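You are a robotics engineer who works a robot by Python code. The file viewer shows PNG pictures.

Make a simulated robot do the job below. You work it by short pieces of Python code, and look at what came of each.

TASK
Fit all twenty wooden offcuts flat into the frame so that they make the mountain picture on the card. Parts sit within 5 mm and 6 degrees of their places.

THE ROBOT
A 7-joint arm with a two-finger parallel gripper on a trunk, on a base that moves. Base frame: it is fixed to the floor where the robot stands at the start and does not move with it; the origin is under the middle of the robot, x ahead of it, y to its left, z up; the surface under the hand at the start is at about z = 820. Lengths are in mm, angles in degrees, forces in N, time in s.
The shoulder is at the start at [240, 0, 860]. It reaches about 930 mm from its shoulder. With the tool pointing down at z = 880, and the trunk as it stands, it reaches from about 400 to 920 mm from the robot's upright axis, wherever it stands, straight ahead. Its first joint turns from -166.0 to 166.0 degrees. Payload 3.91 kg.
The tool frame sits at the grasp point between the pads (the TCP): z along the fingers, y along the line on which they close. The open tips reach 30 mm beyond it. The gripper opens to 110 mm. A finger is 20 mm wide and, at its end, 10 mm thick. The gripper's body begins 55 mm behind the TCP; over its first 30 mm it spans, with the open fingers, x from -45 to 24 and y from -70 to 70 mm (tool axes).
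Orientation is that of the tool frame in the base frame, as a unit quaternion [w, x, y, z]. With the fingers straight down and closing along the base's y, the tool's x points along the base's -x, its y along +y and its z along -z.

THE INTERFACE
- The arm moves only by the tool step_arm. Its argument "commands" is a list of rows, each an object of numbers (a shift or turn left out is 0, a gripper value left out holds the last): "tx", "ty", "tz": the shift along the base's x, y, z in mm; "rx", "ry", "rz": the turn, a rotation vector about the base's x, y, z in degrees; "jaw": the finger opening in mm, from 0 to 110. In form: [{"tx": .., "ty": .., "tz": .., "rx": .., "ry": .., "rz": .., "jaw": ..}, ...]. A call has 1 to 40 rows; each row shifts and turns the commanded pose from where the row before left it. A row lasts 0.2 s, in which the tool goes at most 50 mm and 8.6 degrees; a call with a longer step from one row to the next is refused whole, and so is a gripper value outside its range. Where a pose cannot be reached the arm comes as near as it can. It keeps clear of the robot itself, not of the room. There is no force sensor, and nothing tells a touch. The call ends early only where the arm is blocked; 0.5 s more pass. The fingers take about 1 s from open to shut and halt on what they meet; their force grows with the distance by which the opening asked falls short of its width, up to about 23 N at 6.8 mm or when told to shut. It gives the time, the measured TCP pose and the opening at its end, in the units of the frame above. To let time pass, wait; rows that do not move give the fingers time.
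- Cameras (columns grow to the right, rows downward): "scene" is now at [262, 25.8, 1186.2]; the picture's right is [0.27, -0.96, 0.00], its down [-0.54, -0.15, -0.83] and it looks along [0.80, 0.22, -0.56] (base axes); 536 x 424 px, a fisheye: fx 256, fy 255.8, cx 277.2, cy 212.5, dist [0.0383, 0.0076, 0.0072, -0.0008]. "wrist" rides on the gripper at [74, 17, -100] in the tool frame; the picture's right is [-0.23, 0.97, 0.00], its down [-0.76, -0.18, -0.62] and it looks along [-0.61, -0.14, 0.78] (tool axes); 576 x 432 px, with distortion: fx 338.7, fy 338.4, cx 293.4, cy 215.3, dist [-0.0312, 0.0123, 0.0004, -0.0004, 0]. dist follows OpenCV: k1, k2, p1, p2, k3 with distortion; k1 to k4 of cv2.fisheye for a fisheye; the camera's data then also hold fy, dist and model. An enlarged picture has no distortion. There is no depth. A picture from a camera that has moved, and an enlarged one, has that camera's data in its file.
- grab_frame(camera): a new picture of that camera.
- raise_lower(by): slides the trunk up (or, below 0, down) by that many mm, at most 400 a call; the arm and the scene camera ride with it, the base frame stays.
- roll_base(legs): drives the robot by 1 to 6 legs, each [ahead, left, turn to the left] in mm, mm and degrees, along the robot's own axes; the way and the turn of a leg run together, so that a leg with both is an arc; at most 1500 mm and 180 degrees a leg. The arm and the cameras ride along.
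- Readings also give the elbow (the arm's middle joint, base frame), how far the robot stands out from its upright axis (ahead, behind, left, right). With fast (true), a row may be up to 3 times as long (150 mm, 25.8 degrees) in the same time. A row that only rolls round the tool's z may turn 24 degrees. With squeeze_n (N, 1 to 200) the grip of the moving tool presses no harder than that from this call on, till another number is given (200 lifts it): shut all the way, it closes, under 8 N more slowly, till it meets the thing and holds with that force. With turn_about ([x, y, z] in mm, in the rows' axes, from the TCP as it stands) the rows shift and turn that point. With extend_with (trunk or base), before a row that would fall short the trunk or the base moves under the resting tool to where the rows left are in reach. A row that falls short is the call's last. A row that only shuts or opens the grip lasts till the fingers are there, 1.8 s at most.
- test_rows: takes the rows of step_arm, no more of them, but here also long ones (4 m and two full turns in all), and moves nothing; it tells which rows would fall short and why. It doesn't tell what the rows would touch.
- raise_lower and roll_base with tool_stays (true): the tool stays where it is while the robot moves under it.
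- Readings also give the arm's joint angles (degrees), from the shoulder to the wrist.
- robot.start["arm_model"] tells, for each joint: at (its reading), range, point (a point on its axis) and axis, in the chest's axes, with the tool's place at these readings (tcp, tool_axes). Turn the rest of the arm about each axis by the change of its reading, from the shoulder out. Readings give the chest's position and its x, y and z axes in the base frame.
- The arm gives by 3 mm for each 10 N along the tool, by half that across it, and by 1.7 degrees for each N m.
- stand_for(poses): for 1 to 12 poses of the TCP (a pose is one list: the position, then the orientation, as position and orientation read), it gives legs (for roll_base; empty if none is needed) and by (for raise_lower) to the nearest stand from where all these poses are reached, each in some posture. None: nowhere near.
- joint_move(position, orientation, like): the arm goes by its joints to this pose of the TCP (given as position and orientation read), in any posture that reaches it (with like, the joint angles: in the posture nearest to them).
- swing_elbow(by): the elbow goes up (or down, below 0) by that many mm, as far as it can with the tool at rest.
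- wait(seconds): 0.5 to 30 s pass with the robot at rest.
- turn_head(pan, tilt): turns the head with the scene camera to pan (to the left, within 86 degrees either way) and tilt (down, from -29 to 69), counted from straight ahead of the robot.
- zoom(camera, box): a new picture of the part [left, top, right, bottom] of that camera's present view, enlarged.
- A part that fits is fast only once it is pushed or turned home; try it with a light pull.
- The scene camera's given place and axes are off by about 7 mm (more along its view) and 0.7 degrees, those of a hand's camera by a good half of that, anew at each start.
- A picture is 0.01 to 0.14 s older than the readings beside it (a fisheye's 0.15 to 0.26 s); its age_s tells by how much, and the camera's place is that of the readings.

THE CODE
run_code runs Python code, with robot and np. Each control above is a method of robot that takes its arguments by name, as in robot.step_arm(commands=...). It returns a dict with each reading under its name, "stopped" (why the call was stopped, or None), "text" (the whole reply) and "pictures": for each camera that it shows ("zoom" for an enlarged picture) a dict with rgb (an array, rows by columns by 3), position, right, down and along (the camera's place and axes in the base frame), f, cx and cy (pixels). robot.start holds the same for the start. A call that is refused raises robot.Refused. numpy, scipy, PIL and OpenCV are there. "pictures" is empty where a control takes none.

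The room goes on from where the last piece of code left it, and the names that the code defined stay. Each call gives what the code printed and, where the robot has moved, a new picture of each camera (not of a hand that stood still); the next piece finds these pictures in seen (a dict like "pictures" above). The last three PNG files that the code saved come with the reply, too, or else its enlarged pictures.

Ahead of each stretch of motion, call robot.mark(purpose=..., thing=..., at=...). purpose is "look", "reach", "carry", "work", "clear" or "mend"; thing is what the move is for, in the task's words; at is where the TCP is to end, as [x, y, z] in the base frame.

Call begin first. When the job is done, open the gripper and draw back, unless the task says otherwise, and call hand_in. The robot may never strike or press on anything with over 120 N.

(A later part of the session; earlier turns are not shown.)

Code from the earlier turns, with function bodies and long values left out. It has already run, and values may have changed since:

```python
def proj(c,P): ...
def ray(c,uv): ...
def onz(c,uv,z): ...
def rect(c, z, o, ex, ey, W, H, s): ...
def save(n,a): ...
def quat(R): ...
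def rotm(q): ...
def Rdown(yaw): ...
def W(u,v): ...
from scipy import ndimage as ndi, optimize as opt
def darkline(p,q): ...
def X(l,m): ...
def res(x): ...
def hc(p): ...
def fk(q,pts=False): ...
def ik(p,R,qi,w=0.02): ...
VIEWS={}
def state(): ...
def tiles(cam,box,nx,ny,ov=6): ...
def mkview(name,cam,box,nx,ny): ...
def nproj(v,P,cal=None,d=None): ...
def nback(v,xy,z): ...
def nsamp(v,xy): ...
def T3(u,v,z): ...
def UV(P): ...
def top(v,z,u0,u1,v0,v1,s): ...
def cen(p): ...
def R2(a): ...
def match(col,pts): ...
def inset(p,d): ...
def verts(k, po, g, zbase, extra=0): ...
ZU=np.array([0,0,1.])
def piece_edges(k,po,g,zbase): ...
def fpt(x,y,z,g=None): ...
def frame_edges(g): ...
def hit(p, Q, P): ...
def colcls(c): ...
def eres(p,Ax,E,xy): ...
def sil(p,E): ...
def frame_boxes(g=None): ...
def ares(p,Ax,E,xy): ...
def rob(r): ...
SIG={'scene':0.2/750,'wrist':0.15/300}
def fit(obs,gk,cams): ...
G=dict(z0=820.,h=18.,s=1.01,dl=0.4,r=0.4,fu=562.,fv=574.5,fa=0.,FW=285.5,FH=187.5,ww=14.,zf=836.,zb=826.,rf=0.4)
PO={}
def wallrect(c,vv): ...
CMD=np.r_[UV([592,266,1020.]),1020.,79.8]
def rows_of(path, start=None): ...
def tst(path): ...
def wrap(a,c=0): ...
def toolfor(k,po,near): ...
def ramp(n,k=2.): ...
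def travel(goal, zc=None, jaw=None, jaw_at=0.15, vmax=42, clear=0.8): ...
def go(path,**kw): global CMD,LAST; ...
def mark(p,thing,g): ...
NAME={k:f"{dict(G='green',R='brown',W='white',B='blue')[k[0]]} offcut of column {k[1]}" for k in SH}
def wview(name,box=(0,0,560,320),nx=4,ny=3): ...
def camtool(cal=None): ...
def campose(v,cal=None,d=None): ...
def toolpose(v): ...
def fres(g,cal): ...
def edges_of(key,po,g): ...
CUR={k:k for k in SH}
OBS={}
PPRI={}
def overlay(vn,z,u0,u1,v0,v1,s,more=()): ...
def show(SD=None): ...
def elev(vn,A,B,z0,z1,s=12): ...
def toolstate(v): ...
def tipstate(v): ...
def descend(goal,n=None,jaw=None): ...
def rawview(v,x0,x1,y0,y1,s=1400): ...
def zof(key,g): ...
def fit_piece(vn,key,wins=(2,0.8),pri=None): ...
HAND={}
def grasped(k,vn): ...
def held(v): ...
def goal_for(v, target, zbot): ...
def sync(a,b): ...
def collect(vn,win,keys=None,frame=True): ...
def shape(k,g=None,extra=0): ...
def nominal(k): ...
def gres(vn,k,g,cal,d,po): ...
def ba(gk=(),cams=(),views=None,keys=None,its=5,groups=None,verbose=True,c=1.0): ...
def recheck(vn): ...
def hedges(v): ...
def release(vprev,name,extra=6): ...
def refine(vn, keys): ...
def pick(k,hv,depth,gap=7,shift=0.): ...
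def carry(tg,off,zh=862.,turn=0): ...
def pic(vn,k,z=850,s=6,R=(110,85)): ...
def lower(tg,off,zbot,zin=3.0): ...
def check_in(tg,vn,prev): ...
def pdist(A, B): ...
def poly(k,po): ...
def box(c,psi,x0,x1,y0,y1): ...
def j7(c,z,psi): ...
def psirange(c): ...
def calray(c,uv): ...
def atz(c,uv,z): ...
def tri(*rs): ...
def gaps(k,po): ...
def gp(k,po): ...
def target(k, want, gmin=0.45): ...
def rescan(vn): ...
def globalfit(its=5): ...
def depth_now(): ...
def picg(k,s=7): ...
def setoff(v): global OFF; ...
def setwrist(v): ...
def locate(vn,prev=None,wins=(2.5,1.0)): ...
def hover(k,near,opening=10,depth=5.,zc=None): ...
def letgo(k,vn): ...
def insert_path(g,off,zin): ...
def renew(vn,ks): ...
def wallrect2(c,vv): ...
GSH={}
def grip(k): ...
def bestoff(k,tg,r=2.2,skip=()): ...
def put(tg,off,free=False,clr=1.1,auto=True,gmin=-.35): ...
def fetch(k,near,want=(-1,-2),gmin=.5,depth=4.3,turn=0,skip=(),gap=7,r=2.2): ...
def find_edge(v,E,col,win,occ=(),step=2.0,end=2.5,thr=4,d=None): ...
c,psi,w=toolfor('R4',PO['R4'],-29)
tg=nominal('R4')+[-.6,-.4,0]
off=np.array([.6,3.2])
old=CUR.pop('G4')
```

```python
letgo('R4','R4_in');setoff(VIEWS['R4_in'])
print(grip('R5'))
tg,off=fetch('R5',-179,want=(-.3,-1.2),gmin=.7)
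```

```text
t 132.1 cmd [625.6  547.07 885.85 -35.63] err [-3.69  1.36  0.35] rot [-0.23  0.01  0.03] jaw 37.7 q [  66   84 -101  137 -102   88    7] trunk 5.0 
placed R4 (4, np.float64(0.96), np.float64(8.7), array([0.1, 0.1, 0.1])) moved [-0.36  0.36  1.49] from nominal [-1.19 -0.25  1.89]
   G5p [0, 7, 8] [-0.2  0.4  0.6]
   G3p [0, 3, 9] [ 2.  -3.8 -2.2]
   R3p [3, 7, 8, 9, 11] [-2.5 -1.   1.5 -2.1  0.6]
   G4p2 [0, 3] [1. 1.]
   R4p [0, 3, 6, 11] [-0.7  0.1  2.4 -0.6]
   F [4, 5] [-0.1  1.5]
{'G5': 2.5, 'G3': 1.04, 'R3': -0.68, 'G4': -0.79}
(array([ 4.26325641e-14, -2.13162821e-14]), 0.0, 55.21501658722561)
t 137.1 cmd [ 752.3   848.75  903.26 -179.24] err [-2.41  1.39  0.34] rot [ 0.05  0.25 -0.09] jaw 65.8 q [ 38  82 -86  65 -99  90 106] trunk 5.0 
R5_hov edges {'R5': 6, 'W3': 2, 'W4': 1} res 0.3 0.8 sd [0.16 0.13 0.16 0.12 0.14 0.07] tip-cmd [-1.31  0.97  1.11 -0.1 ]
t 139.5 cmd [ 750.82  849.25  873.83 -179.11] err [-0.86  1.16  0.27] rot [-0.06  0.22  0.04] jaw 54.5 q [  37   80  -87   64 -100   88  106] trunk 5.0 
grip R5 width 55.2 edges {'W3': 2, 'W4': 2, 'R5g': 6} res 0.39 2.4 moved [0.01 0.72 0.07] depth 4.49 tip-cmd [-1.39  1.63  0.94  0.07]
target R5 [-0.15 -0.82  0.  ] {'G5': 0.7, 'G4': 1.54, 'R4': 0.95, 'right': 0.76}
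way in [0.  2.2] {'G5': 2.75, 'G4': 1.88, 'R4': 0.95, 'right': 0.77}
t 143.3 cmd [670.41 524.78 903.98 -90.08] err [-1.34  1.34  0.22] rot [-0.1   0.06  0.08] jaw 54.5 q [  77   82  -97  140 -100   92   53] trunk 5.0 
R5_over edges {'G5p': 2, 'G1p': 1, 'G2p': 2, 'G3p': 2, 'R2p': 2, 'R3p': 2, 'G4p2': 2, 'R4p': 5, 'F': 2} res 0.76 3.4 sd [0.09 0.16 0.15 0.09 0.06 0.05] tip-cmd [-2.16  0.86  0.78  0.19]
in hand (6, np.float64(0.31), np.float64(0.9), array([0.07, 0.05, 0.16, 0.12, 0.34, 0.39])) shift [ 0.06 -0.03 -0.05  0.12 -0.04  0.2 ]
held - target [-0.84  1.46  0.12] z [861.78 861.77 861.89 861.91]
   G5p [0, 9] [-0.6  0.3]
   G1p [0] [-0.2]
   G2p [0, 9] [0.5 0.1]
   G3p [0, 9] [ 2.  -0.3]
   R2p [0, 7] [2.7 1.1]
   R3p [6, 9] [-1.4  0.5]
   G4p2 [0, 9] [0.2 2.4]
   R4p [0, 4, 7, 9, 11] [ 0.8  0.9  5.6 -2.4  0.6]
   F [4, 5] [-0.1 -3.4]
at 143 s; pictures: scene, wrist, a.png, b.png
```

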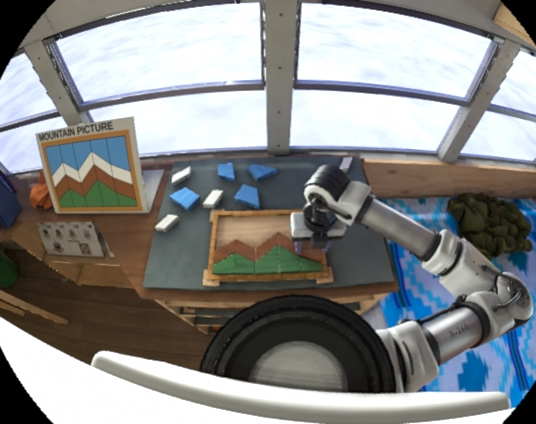

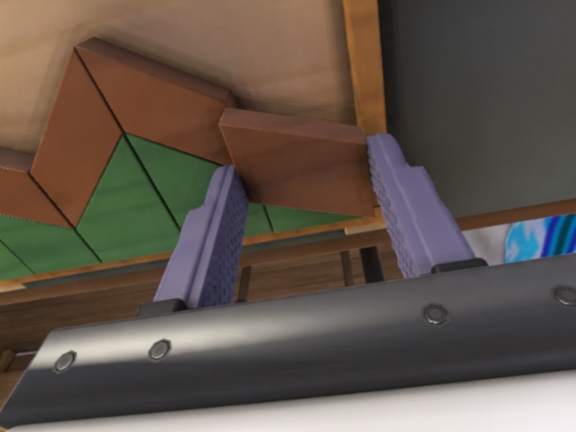

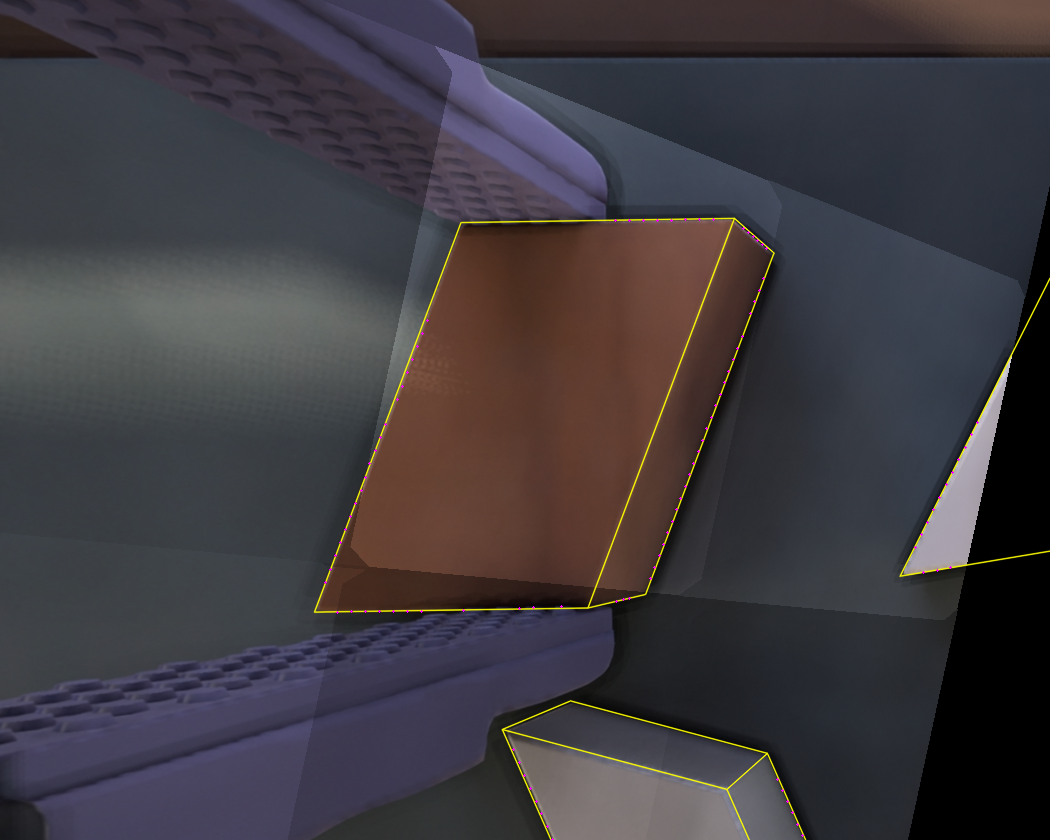

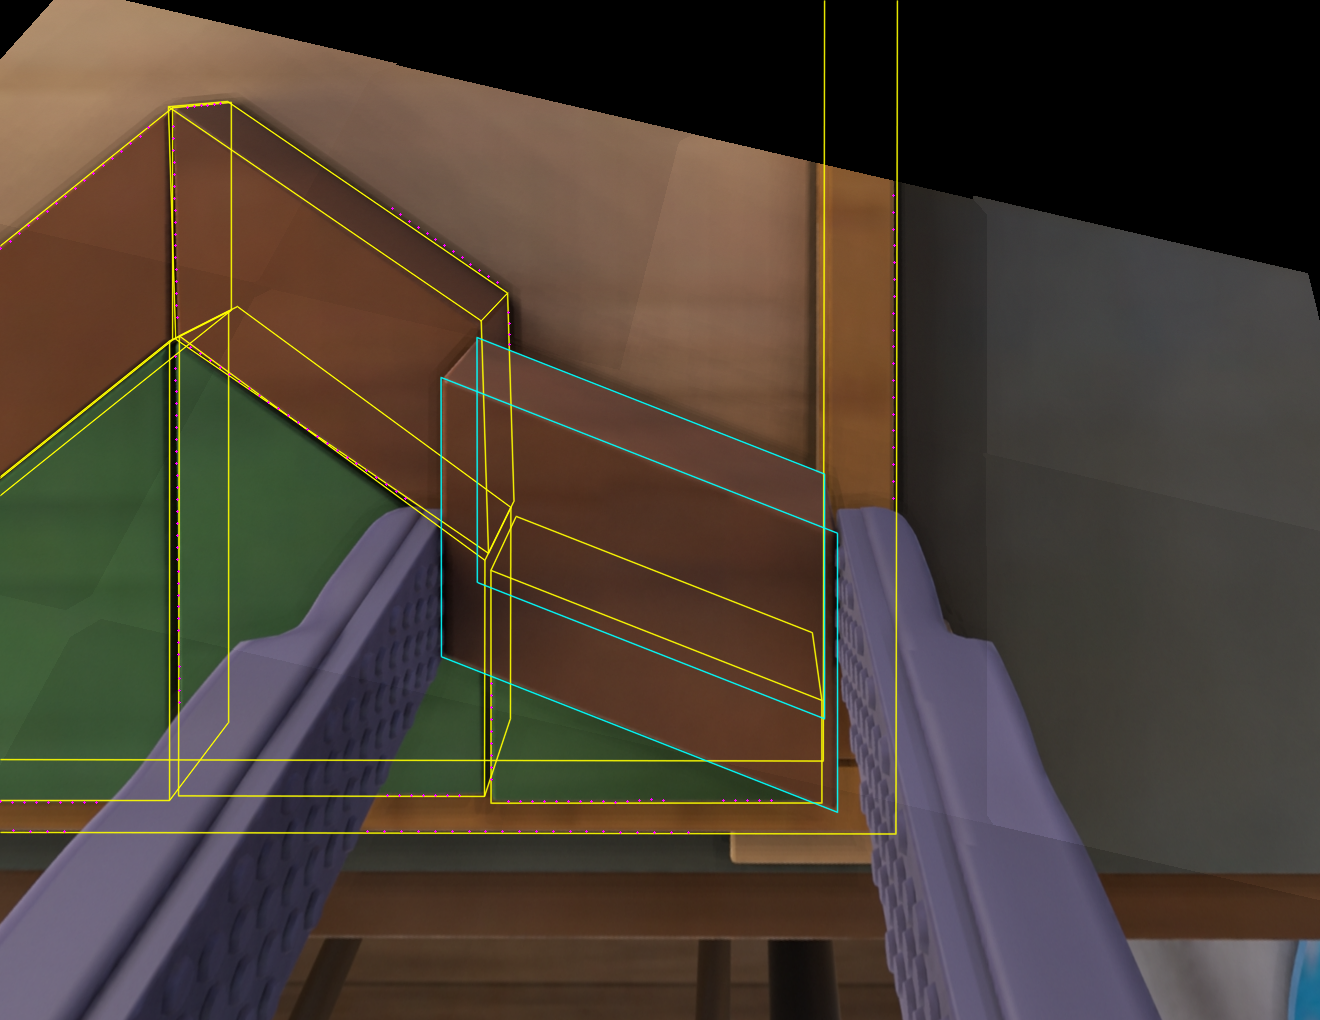

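```python
def isgap(E,PV,k):
    A,B,n1,n2,r=E
    if n1[2]<.9: return False
    q=(A+B)/2+n2*3.5
    return any(abs(P[4:,2].mean()-A[2])<1.5 and hit(q+ZU*20,(q-ZU*5)[None],P)[0] for j,P in PV.items() if j!=k)
def tag(vn):
    v=VIEWS[vn];PV={k:verts(k[:2],PO[k],G,zof(k,G)) for k in v['keys'] if k[2:3]=='p'}
    for (a,k),ob in OBS.items():
        if a==vn and k in PV:
            ED=edges_of(k,PO[k],G);GAPE[a,k]={o[0] for o in ob if isgap(ED[o[0]],PV,k)}
GAPE={}
_collect=collect
def collect(vn,win,keys=None,frame=True): _collect(vn,win,keys,frame);tag(vn)
for n in {a for a,b in OBS}: tag(n)
def gres(vn,k,g,cal,d,po):
    v=VIEWS[vn];p,A=campose(v,cal,d);ED=edges_of(k,po,g);r=[];sc=v['cam']=='scene';ge=GAPE.get((vn,k),())
    for i,xy,w,_ in OBS[(vn,k)]:
        dist=np.linalg.norm((ED[i][0]+ED[i][1])/2-p);sg=SIG['scene'] if sc else 0.15/max(150,v.get('dist',200));e=eres(p,A,ED[i],xy)
        if i in ge: e=(e+.25)*.4
        r.append((e/dist-(g['bs']/750 if sc and k!='F' else 0))/sg*np.sqrt(w))
    return np.concatenate(r)
s_=mkview('s_R5','scene',[200,190,340,290],2,1);s_['d']=np.zeros(6);collect('s_R5',1.5)
PO['R4p'][2]=nominal('R4')[2]+.8;PO['R4p'][:2]+=[.3,.2]
for n in ('R4_rel','R5_over'): collect(n,1.5)
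PPRI.clear();globalfit(4)
for n in ('R4_rel','R5_over','s_R5'): collect(n,1.)
globalfit(4)
for n in ('R4_rel','R5_over','s_R5'): print(n);rescan(n)
for k in CUR:
    if len(CUR[k])>2: print(k,gp(k,PO[CUR[k]]))
v=VIEWS['R5_over'];print(gp('R5',nominal('R5')),held(v)[1]-nominal('R5'));pic('R5_over','R5',855)
save('a.png',overlay('s_R5',855,400,720,460,680,4.5))
```

```text
ba n 1147 med 0.4 p90 1.49 step 0.079
{'z0': 831.897, 'h': 17.349, 's': 0.989, 'dl': 0.55, 'r': 0.362, 'fu': 558.729, 'fv': 566.726, 'fa': -0.1, 'FW': 277.55, 'FH': 181.911, 'ww': 12.745, 'zf': 845.363, 'zb': 837.52, 'rf': 0.425, 'e': 0.897, 'tz': 29.876, 'hw': 9.709, 'sy': 1.003, 'bs': 0.029}
cal {'scene': array([-5.27,  3.33, 11.58,  0.07,  0.52, -0.22]), 'wrist': array([-4.45, -1.05,  1.32,  0.16, -0.16, -0.05])} [ 75.31  13.07 -97.92]
{'G5': [-0.56, -0.3, 0.11], 'G1': [0.12, -0.42, -0.01], 'G2': [-0.64, -0.18, -0.27], 'G3': [-0.89, -0.18, 0.12], 'R1': [0.01, -0.73, 0.41], 'R2': [-0.77, -1.11, 0.08], 'R3': [-0.39, -1.38, 0.1], 'G4': [-0.42, 0.73, 0.36], 'R4': [-0.63, -0.43, 1.29]}
ba n 1148 med 0.4 p90 1.47 step 0.079
{'z0': 831.897, 'h': 17.341, 's': 0.989, 'dl': 0.552, 'r': 0.363, 'fu': 558.729, 'fv': 566.726, 'fa': -0.101, 'FW': 277.547, 'FH': 181.92, 'ww': 12.736, 'zf': 845.374, 'zb': 837.53, 'rf': 0.425, 'e': 0.896, 'tz': 29.876, 'hw': 9.709, 'sy': 1.003, 'bs': 0.03}
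cal {'scene': array([-5.26,  3.3 , 11.6 ,  0.06,  0.52, -0.22]), 'wrist': array([-4.45, -1.06,  1.32,  0.15, -0.16, -0.05])} [ 75.32  13.07 -97.91]
{'G5': [-0.58, -0.29, 0.11], 'G1': [0.14, -0.41, -0.01], 'G2': [-0.63, -0.17, -0.28], 'G3': [-0.88, -0.18, 0.13], 'R1': [0.02, -0.73, 0.42], 'R2': [-0.69, -1.15, 0.06], 'R3': [-0.39, -1.43, 0.08], 'G4': [-0.45, 0.72, 0.36], 'R4': [-0.66, -0.42, 1.32]}
R4_rel
   G5p [0, 7, 8] [-0.7 -1.8 -0.4]
   G3p [0, 3, 9] [ 0.8 -0.4 -0.4]
   R3p [0, 3, 7, 8, 9, 11] [-0.1 -0.4 -0.8  1.9 -0.4  0.4]
   G4p2 [0, 3] [0.1 0.8]
   R4p [0, 3, 6, 11] [ 0.1 -1.   0.2 -4.3]
   F [4, 5] [-0.4  0.2]
R5_over
   G5p [0, 9] [-0.6 -0.2]
   G1p [0] [-0.5]
   G2p [0, 9] [0.1 0.2]
   G3p [0, 9] [ 1. -0.]
   R2p [0, 7] [0.7 4. ]
   R3p [6, 9] [-1.6  0.2]
   G4p2 [0, 9] [0.2 0.6]
   R4p [0, 4, 7, 9, 11] [0.4 0.9 7.2 0.1 0.3]
   F [4, 5] [-0.1 -0.4]
s_R5
   W2 [5] [0.5]
   W5 [0, 4, 5, 7, 9] [-0.3  0.1 -0.5 -0.   0.6]
   B1 [0, 2, 3, 6, 10, 11] [ 0.2 -0.2  0.4  1.5 -0.5  0.5]
   B5 [0, 4, 7, 9, 11] [-0.2 -0.   0.9  0.3 -0.9]
   G5p [3, 6] [0.5 1.1]
   G1p [6, 9] [1.1 0.3]
   G2p [2, 6, 9] [-0.2  0.2  0.3]
   G3p [2, 3, 5, 6, 9] [-0.2 -0.5  0.   0.1  0.6]
   R1p [6, 9] [-3.3 -3.1]
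   R2p [4, 6, 8, 9] [ 0.6 -1.6  2.2  0.2]
   R3p [3, 6, 9] [-1.6 -3.   1. ]
   G4p2 [3, 6, 10, 11] [-0.8 -0.2 -0.6  0.3]
   R4p [6] [-0.1]
   F [0, 5, 6, 7] [-5.2 -0.7  0.1  1.4]
G5 {'G4': 0.81, 'R4': 2.15, 'right': 1.36, 'near': 0.62}
G1 {'G2': 0.24, 'R1': 0.57, 'R2': 0.62, 'left': 0.94, 'near': 0.54}
G2 {'G1': 0.24, 'G3': 0.81, 'R1': 1.0, 'R2': 0.03, 'R3': 1.37, 'near': 0.65}
G3 {'G2': 0.81, 'R2': 0.87, 'R3': -0.26, 'G4': 1.36, 'R4': 1.47, 'near': 0.7}
R1 {'G1': 0.57, 'G2': 1.0, 'R2': 0.39, 'left': 0.82}
R2 {'G1': 0.62, 'G2': 0.03, 'G3': 0.87, 'R1': 0.39, 'R3': 1.41}
R3 {'G2': 1.37, 'G3': -0.26, 'R2': 1.41, 'G4': 0.75, 'R4': 0.02}
G4 {'G5': 0.81, 'G3': 1.36, 'R3': 0.75, 'R4': -0.11, 'near': 1.53}
R4 {'G5': 2.15, 'G3': 1.47, 'R3': 0.02, 'G4': -0.11}
{'G5': 1.53, 'G4': 1.61, 'R4': 0.89, 'right': 0.81} [-0.52734426  0.67492588  0.00311635]
at 143 s; pictures: b.png, a.png
```

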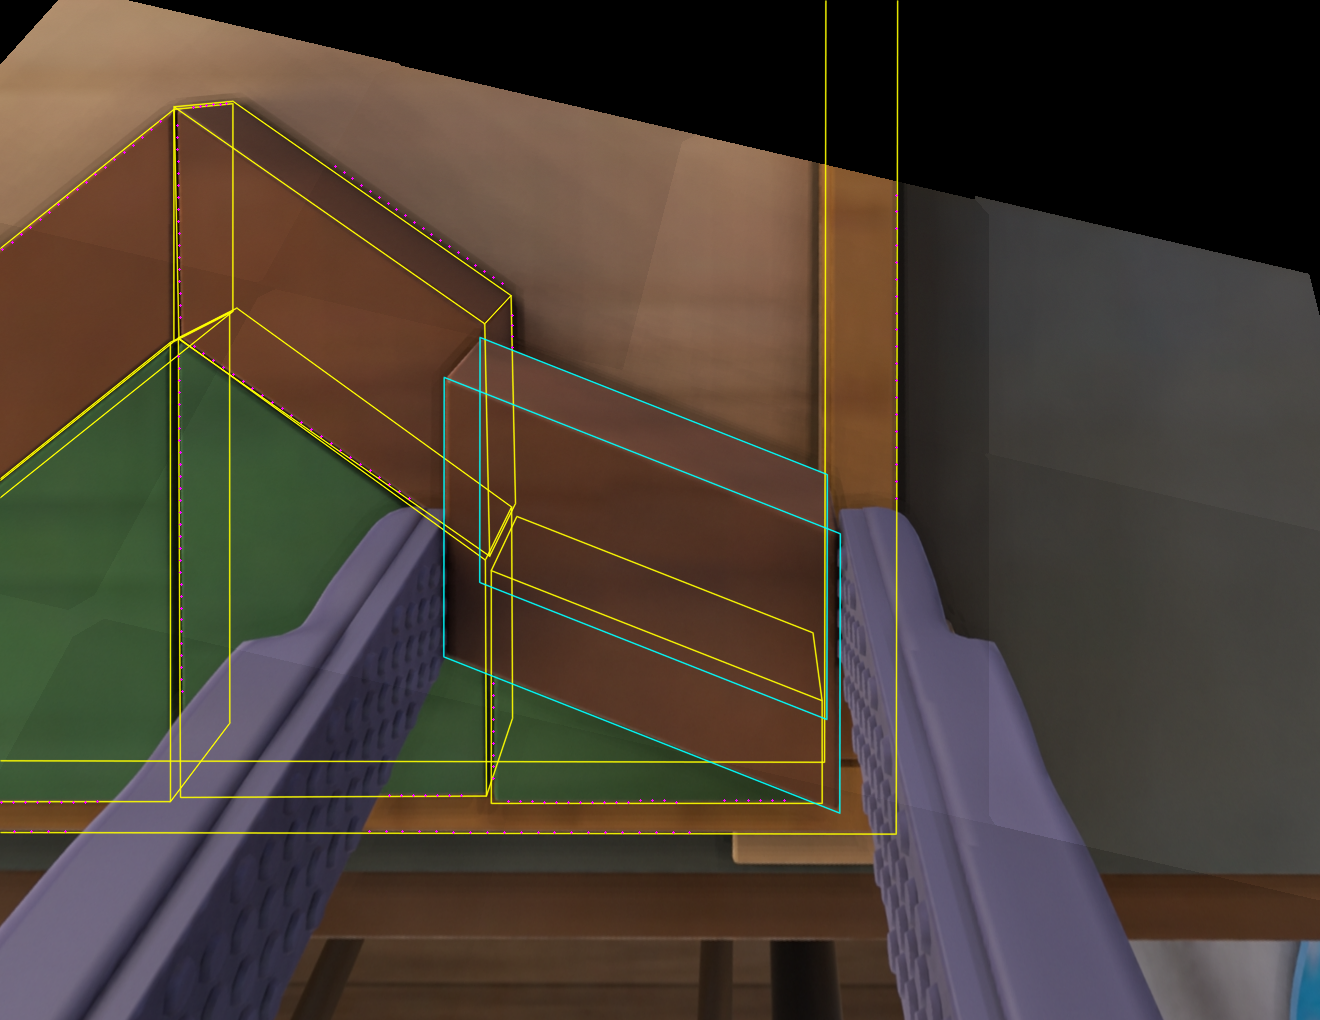

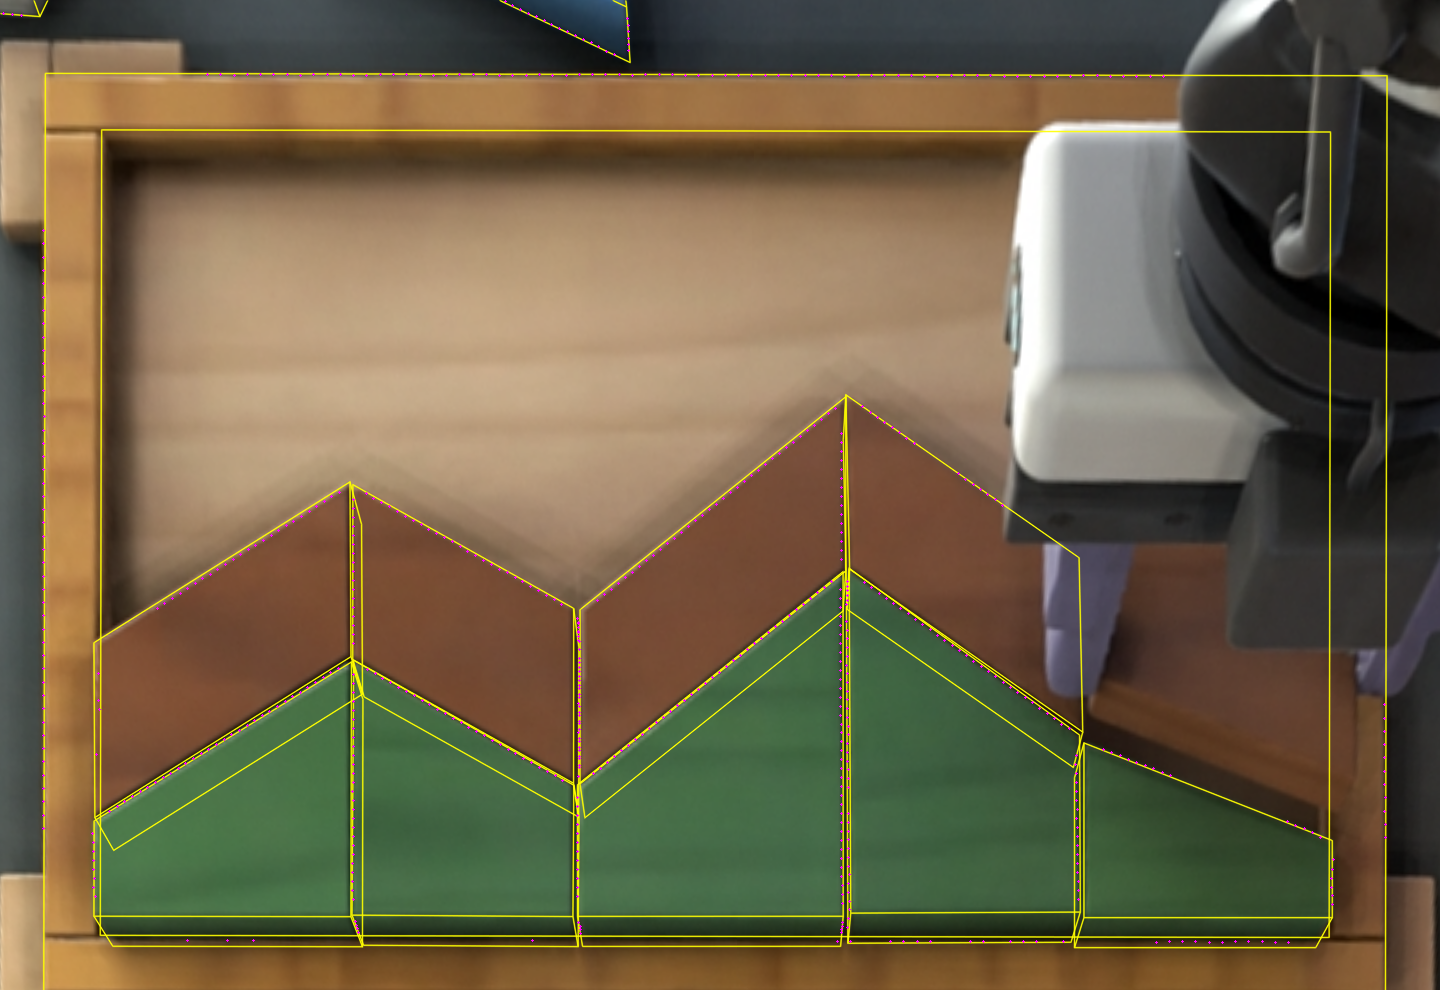

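```python
def insert_path(g,off,zin):
    # zin: the TCP height at which the closing-up is over when OVERWALL is set, else at which it begins
    s=CMD.copy();a=g+[off[0],off[1],0,0];P=[]
    if OVERWALL:
        z1=g[2]+4.2;z0=z1+3
        for f,h in ((.12,.7),(.4,1),(.75,1),(1,1)): P.append(np.r_[s[:2]+(a[:2]-s[:2])*h,s[2]+(z0-s[2])*f,s[3]+(a[3]-s[3])*h])
        for f,h in ((.45,.4),(.8,.85),(1,1)): P.append(np.r_[a[:2]+(g[:2]-a[:2])*h,z0+(z1-z0)*f,g[3]])
        for f in (.3,.75,1): P.append(np.r_[g[:2],z1+(g[2]-z1)*f,g[3]])
    else:
        for f,h in ((.08,.7),(.26,1),(.55,1),(.82,1),(1,1)): P.append(np.r_[s[:2]+(a[:2]-s[:2])*h,s[2]+(zin-s[2])*f,s[3]+(a[3]-s[3])*h])
        for f,h in ((.4,.5),(.75,.95),(1,1)): P.append(np.r_[a[:2]+(g[:2]-a[:2])*h,zin+(g[2]-zin)*f,g[3]])
    return [list(p) for p in P]
OVERWALL=True;setoff(VIEWS['R5_over'])
tg=nominal('R5')+[-.45,-1.0,0];print(gp('R5',tg))
ok=put(tg,(1.4,2.0));OVERWALL=False
```

```text
{'G5': 0.44, 'G4': 1.16, 'R4': 0.45, 'right': 1.26}
t 145.5 cmd [670.49 523.11 885.3  -90.08] err [-2.12  0.65 -0.1 ] rot [-0.1   0.06  0.08] jaw 54.5 q [  77   81 -100  140 -104   90   53] trunk 5.0 
R5_in edges {'G5p': 3, 'G1p': 1, 'G2p': 2, 'G3p': 2, 'R2p': 1, 'R3p': 2, 'G4p2': 2, 'R4p': 4, 'F': 2} res 0.31 1.4 sd [0.08 0.14 0.11 0.09 0.07 0.06] tip-cmd [-1.8   0.49  0.31  0.05]
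in hand (5, np.float64(0.08), np.float64(0.5), array([0.07, 0.06, 0.15, 0.12, 0.33, 0.4 ])) shift [ 0.06 -0.05  0.04  0.07 -0.04  0.24]
held - target [ 0.06 -0.44 -0.08] above floor [5.32 5.29 5.36 5.39] tips over tops 0.74
{'G5': -0.0, 'G4': 1.2, 'R4': 0.49, 'right': 1.19}
t 146.2 cmd [670.49 523.11 885.3  -90.08] err [-2.12  0.65 -0.  ] rot [-0.14  0.21  0.08] jaw 61.4 q [  78   81 -100  140 -104   90   53] trunk 5.0 
placed R5 (6, np.float64(0.46), np.float64(2.7), array([0.06, 0.07, 0.17])) moved [0.15 0.   0.06] from nominal [-0.25 -1.44 -0.02]
   G5p [0, 3, 9] [-0.1  1.6 -0.3]
   G2p [0] [-1.2]
   G3p [0, 9] [-0.7 -0.6]
   R2p [0] [-0.]
   R3p [9] [-0.4]
   G4p2 [0, 9] [-0.8  0.1]
   R4p [0, 7, 9, 11] [0.4 7.5 0.3 1.4]
   R5p [0, 3, 7, 8, 9, 11] [-0.   0.4 -0.3  2.2  0.4  0.4]
   F [4, 5] [-1.3  0.5]
{'G5': 0.09, 'G4': 1.35, 'R4': 0.65, 'right': 1.05}
at 146 s; pictures: scene, wrist, b.png
```

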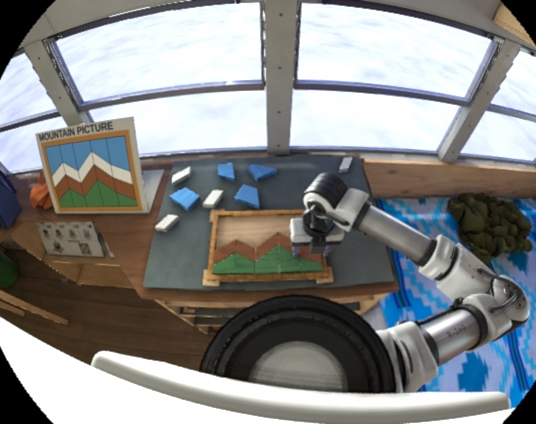

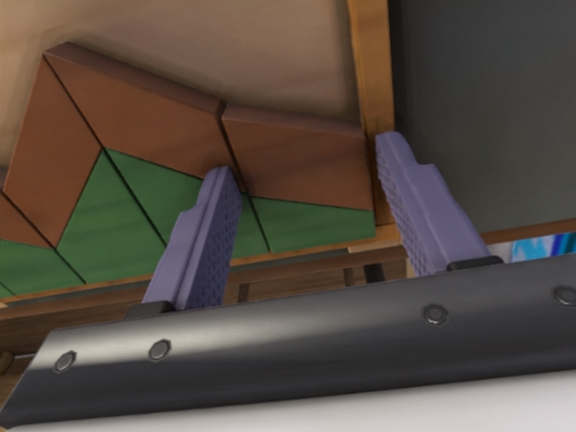

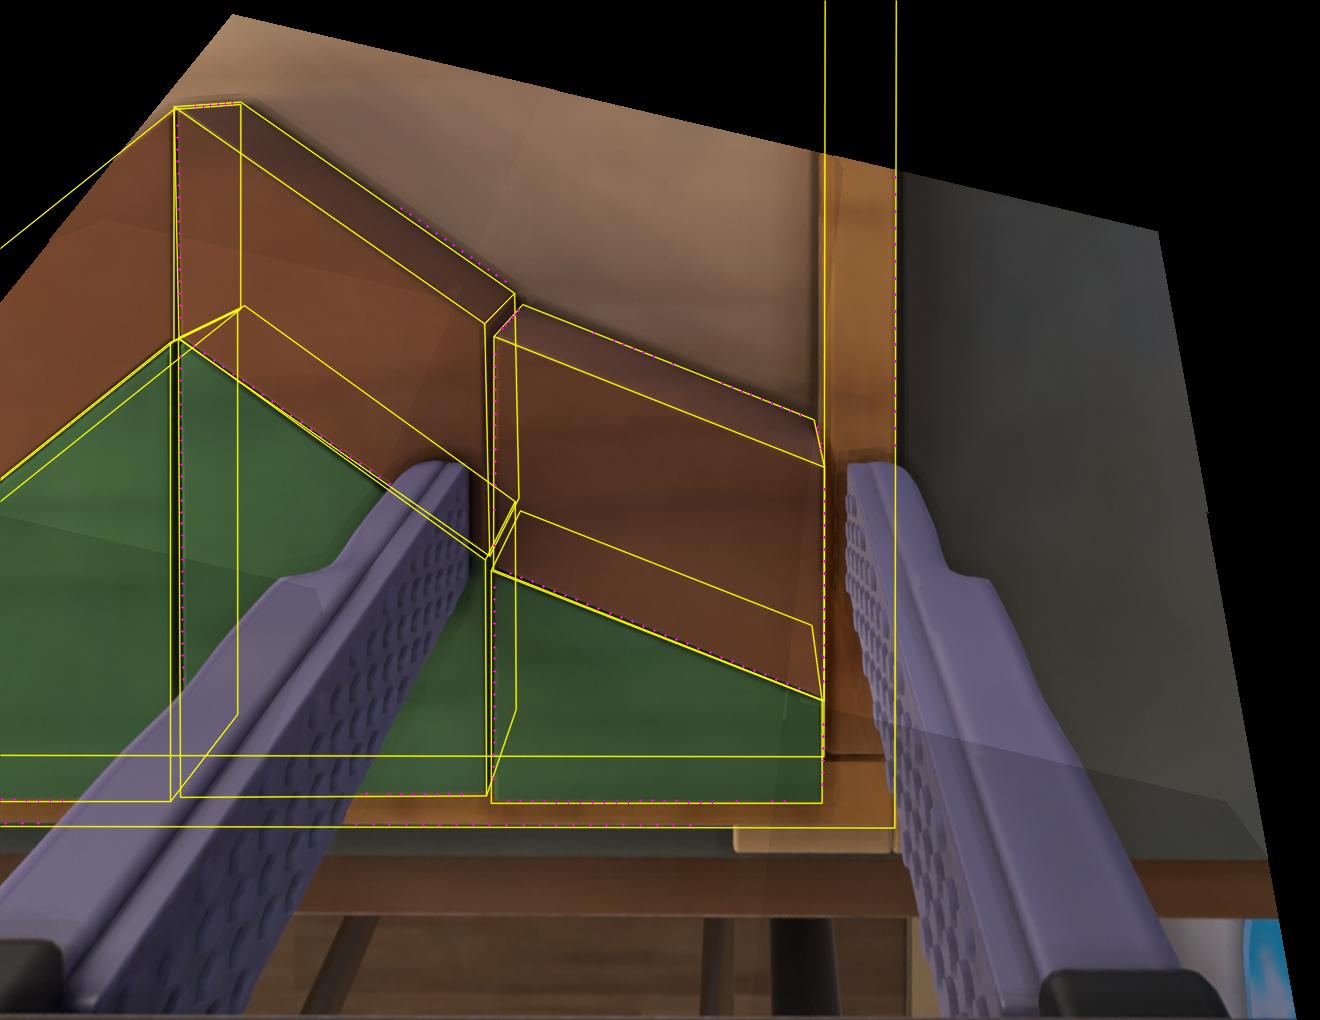

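```python
GSH['W1']=5.;setoff(VIEWS['R5_in'])
tg,off=fetch('W1',-143,want=(-.2,-2),gmin=.5)
```

```text
t 150.0 cmd [ 280.74  827.    903.24 -143.31] err [-2.58  1.01  1.46] rot [-0.22  0.13 -0.15] jaw 38.3 q [ -10   81  -83   54 -101   91  107] trunk 5.0 
W1_hov edges {'W1': 6, 'W2': 2, 'B5': 3} res 0.15 0.5 sd [0.15 0.1  0.19 0.08 0.11 0.04] tip-cmd [-2.89  0.54  1.32 -0.19]
t 152.8 cmd [ 281.79  826.96  873.61 -143.16] err [-3.66  0.92  0.89] rot [-0.13  0.19 -0.3 ] jaw 27.3 q [ -10   79  -84   53 -102   88  106] trunk 5.0 
grip W1 width 28.2 edges {'B5': 4, 'W1g': 5} res 0.24 0.7 moved [-0.56  0.44  0.06] depth 4.52 tip-cmd [-2.8   1.42  1.11 -0.31]
target W1 [-0.31 -1.27  0.01] {'R1': 0.5, 'R2': 1.35, 'left': 0.5}
way in [1.1 1.9] {'R1': 1.54, 'R2': 2.39, 'left': 1.6}
t 155.9 cmd [ 457.86  576.09  903.72 -148.14] err [-1.41  1.52  0.58] rot [0.14 0.22 0.09] jaw 27.3 q [  36   75  -92  129 -103   98  141] trunk 5.0 
W1_over edges {'W2': 3, 'W5': 4, 'B1': 1, 'B5': 5, 'G1p': 2, 'G2p': 2, 'G3p': 1, 'R1p': 2, 'R2p': 6, 'R3p': 3, 'F': 3} res 0.45 1.6 sd [0.08 0.09 0.07 0.03 0.06 0.02] tip-cmd [-1.18  1.28  0.77  0.04]
in hand (5, np.float64(0.2), np.float64(0.7), array([0.08, 0.07, 0.15, 0.13, 0.32, 0.33])) shift [-0.01  0.01  0.02 -0.03  0.19  0.34]
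held - target [2.73 1.75 0.34] z [861.53 861.6  861.8  861.73]
   W2 [1, 3, 5] [ 0.3 -0.2 -0.1]
   W5 [0, 4, 5, 7] [-0.2 -1.  -1.6 -0. ]
   B1 [10] [0.2]
   B5 [0, 3, 7, 8, 10] [ 0.4 -0.1  1.2 -0.2 -0.6]
   G1p [0, 9] [ 0.  -1.5]
   G2p [0, 9] [0.1 0.6]
   G3p [10] [-0.4]
   R1p [0, 7] [-0.5  5.3]
   R2p [0, 4, 5, 7, 9, 11] [ 0.1  1.5  0.  -1.4  0.1  0.7]
   R3p [0, 2, 10] [ 0.  -0.1  0.5]
   F [4, 6, 7] [ 0.1 -3.9  1.6]
at 156 s; pictures: scene, wrist, a.png, b.png
```

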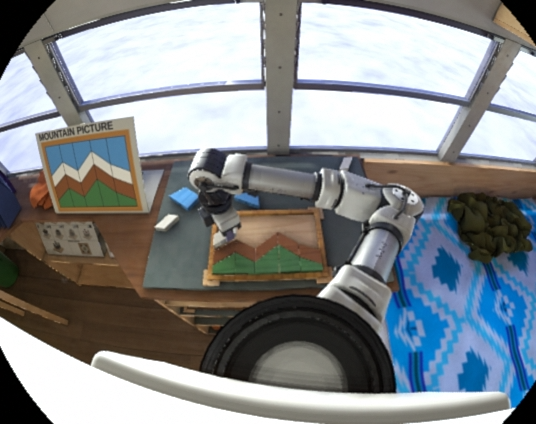

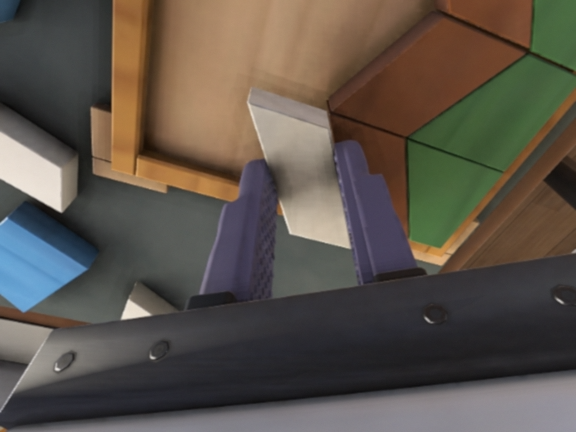

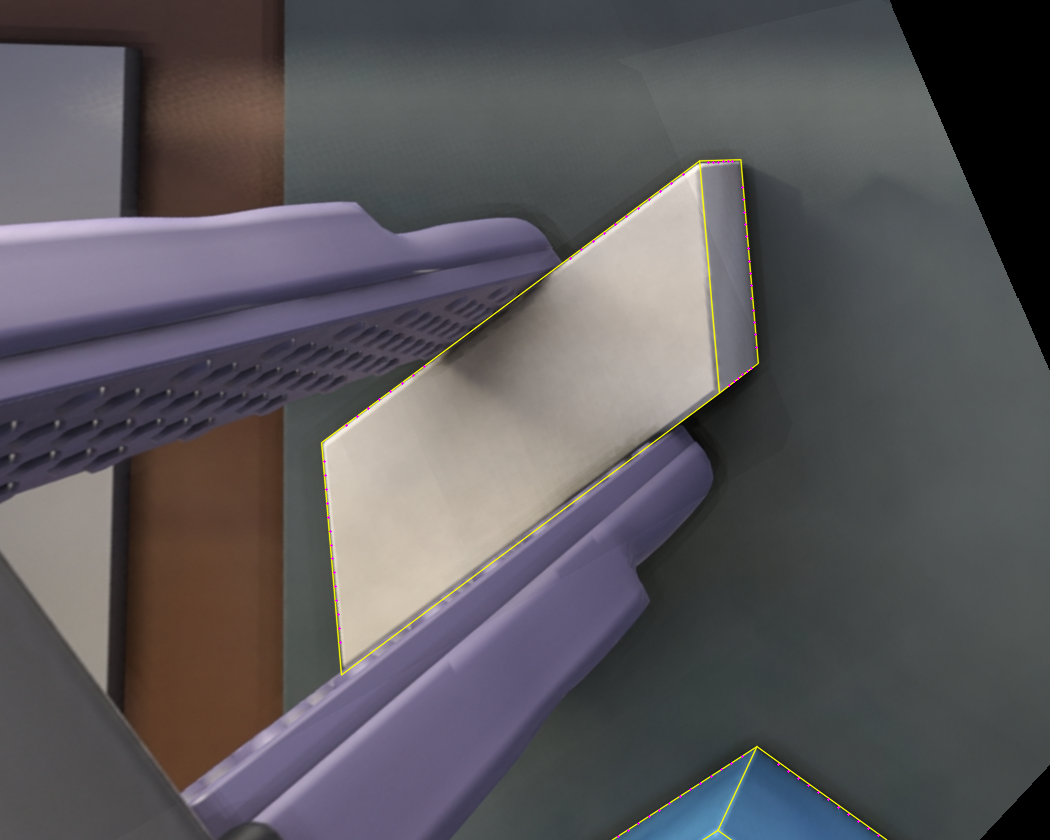

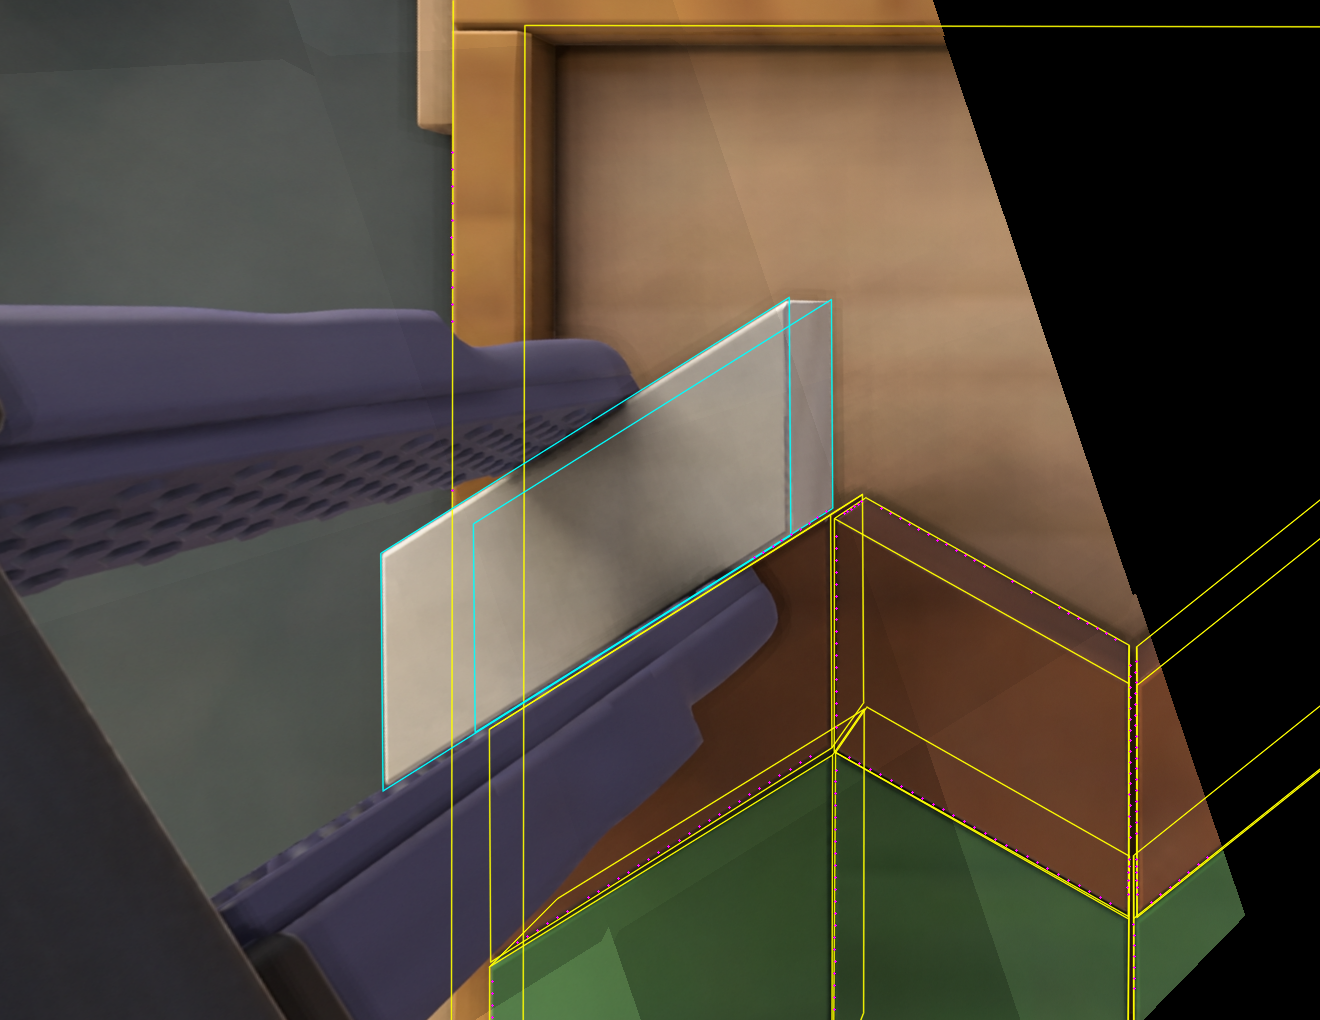

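```python
def foot(vn,side,a,b):
    v=VIEWS[vn];s=np.linspace(-3,3,121);t=np.linspace(a,b,40)[:,None]+0*s;o=0*t+s
    x,y={'left':(-G['FW']/2+o,t),'right':(G['FW']/2-o,t),'far':(t,G['FH']/2-o),'near':(t,-G['FH']/2+o)}[side]
    C=np.nanmean(nsamp(v,nproj(v,fpt(x,y,G['zb']))),0);L=C.sum(1);h=ndi.gaussian_filter1d(C[:,2]/C[:,0],3,order=1)
    print(vn,side,'darkest',s[np.argmin(ndi.gaussian_filter1d(L,2))].round(2),'hue step',s[np.argmax(h)].round(2))
foot('W1_over','left',55,85);foot('W1_over','far',-130,-80);foot('R1_over','left',0,60) ;foot('R4_over','right',0,40);foot('R5_over','right',-25,-5);foot('w7','near',-20,60);foot('G1_over','left',-50,-20);foot('G2_over','left',-40,0);foot('w7','right',-60,-30);foot('R1_over','far',-130,-80);foot('G1_over','near',-50,0)
```

```text
W1_over left darkest 0.55 hue step -0.05
W1_over far darkest 1.35 hue step 0.75
R1_over left darkest 2.15 hue step 1.45
R4_over right darkest 0.25 hue step 0.5
R5_over right darkest 0.75 hue step -0.1
w7 near darkest 0.55 hue step 0.5
G1_over left darkest 0.85 hue step -2.75
G2_over left darkest 0.8 hue step 0.15
w7 right darkest 0.75 hue step -0.05
R1_over far darkest 0.4 hue step 0.55
G1_over near darkest 0.6 hue step 0.45
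at 156 s; pictures: none, as the robot has not moved
```

```python
_gaps=gaps
def gaps(k,po):
    o=_gaps(k,po)
    for n,m in (('left',.2),('right',.2),('near',.5),('far',.55)):
        if n in o: o[n]-=m
    return o
tg=target('W1',(-.1,-2.5),.35);tg+=[.15,.1,0];off=bestoff('W1',tg)
ok=put(tg,off)
```

```text
target W1 [-0.26 -1.42  0.01] {'R1': 0.35, 'R2': 1.2, 'left': 0.35}
way in [0.9 2. ] {'R1': 1.56, 'R2': 2.41, 'left': 1.43}
t 157.6 cmd [ 455.35  574.26  885.2  -148.48] err [-2.8   1.91  0.6 ] rot [ 0.3   0.18 -0.26] jaw 27.3 q [  36   74  -95  129 -105   96  142] trunk 5.0 
W1_in edges {'W2': 2, 'W5': 3, 'B5': 3, 'G1p': 2, 'G2p': 2, 'R1p': 1, 'R2p': 6, 'R3p': 2, 'F': 3} res 0.39 1.8 sd [0.07 0.07 0.07 0.03 0.08 0.02] tip-cmd [-1.92  1.06  1.09 -0.14]
in hand (5, np.float64(0.2), np.float64(0.6), array([0.08, 0.07, 0.15, 0.13, 0.32, 0.33])) shift [-0.    0.01  0.02 -0.02  0.13  0.38]
held - target [-0.75 -0.21 -0.18] above floor [5.81 5.85 6.05 6.02] tips over tops 1.42
{'R1': 0.5, 'R2': 1.34, 'left': -0.36}
NOT RELEASED
at 158 s; pictures: scene, wrist, b.png
```

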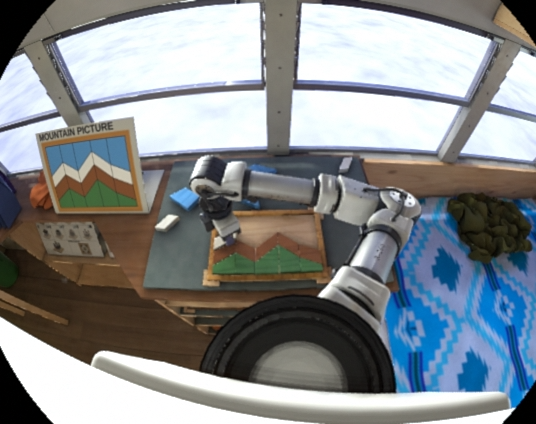

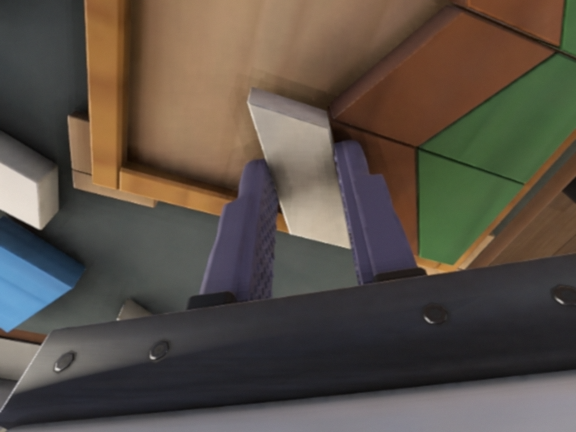

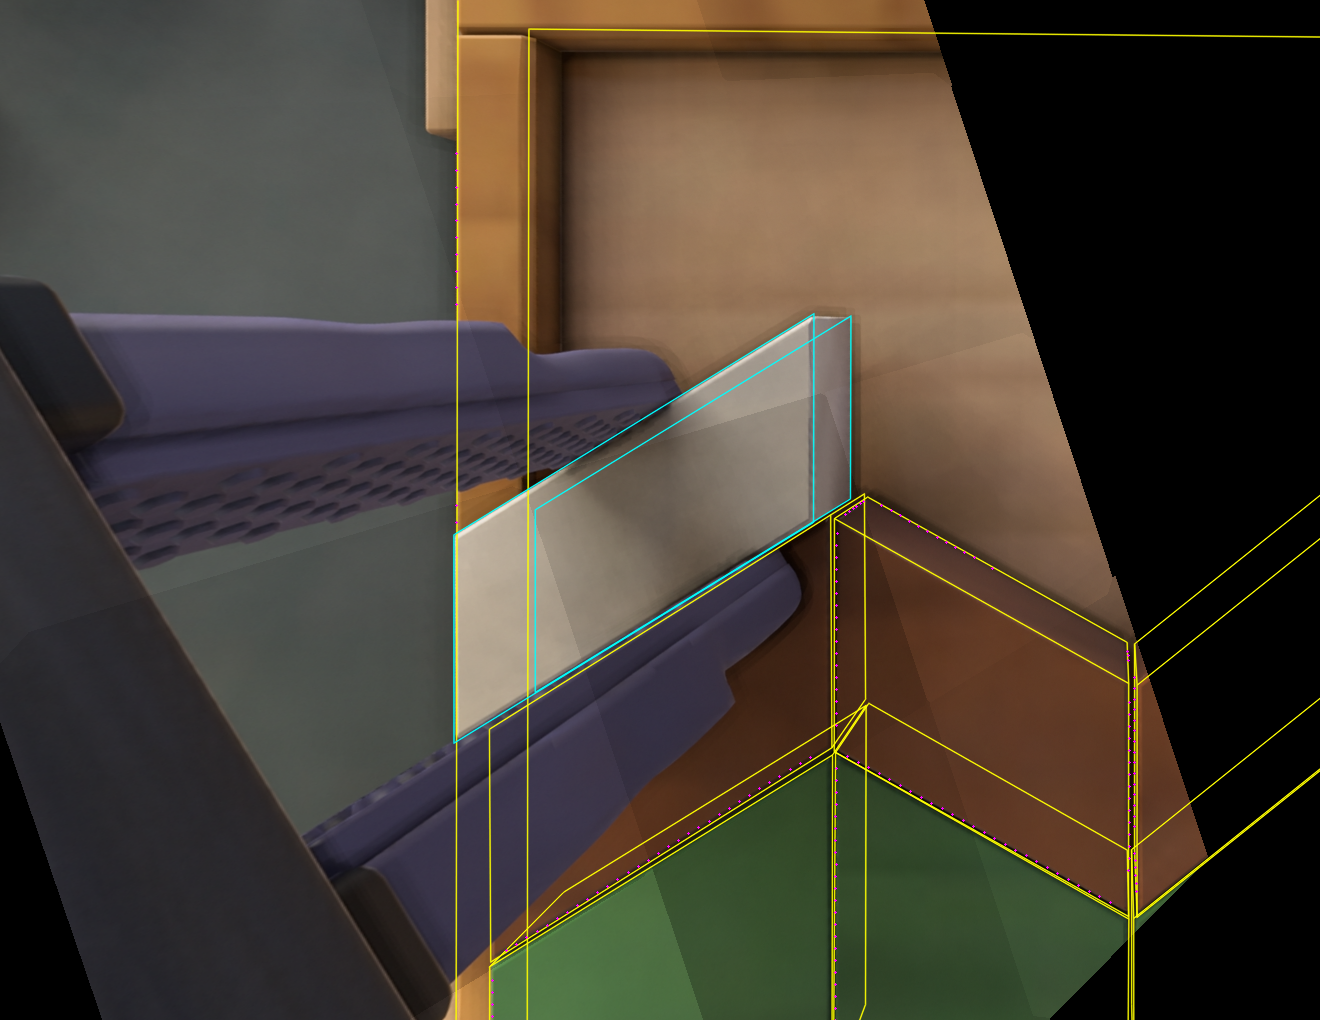

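```python
def nudge(tg,prev,clr=1.1,n=2):
    k=HAND['k'];g=goal_for(VIEWS[prev],tg,G['zb']+HAND['depth']+clr);mark('carry',NAME[k],g);s=CMD.copy();go([list(s+(g-s)*f) for f in (.6,1)])
    vn=f'{k}_in{n}';v=check_in(tg,vn,prev);g=gp(k,held(v)[1]);print(g);return vn,g
vn,g=nudge(tg+[.05,0,0],'W1_in')
if min(g.values())>-.2: letgo('W1',vn)
```

```text
t 158.1 cmd [ 456.15  574.48  884.89 -148.31] err [-3.46  1.64  0.51] rot [ 0.04  0.16 -0.32] jaw 27.3 q [  36   74  -95  129 -105   96  141] trunk 5.0 
W1_in2 edges {'W2': 1, 'W5': 3, 'B5': 3, 'G1p': 2, 'G2p': 2, 'R1p': 2, 'R2p': 5, 'R3p': 2, 'F': 3} res 0.47 2.0 sd [0.08 0.07 0.07 0.04 0.09 0.02] tip-cmd [-2.6   0.75  0.98 -0.26]
in hand (5, np.float64(0.35), np.float64(0.5), array([0.08, 0.07, 0.14, 0.13, 0.32, 0.33])) shift [-0.04  0.01 -0.06 -0.01  0.1   0.43]
held - target [-0.69 -0.3  -0.12] above floor [5.54 5.4  5.53 5.67] tips over tops 1.0
{'R1': 0.38, 'R2': 1.23, 'left': -0.21}
at 158 s; pictures: scene, wrist, 844_zoom.png, 845_zoom.png, 846_zoom.png
```

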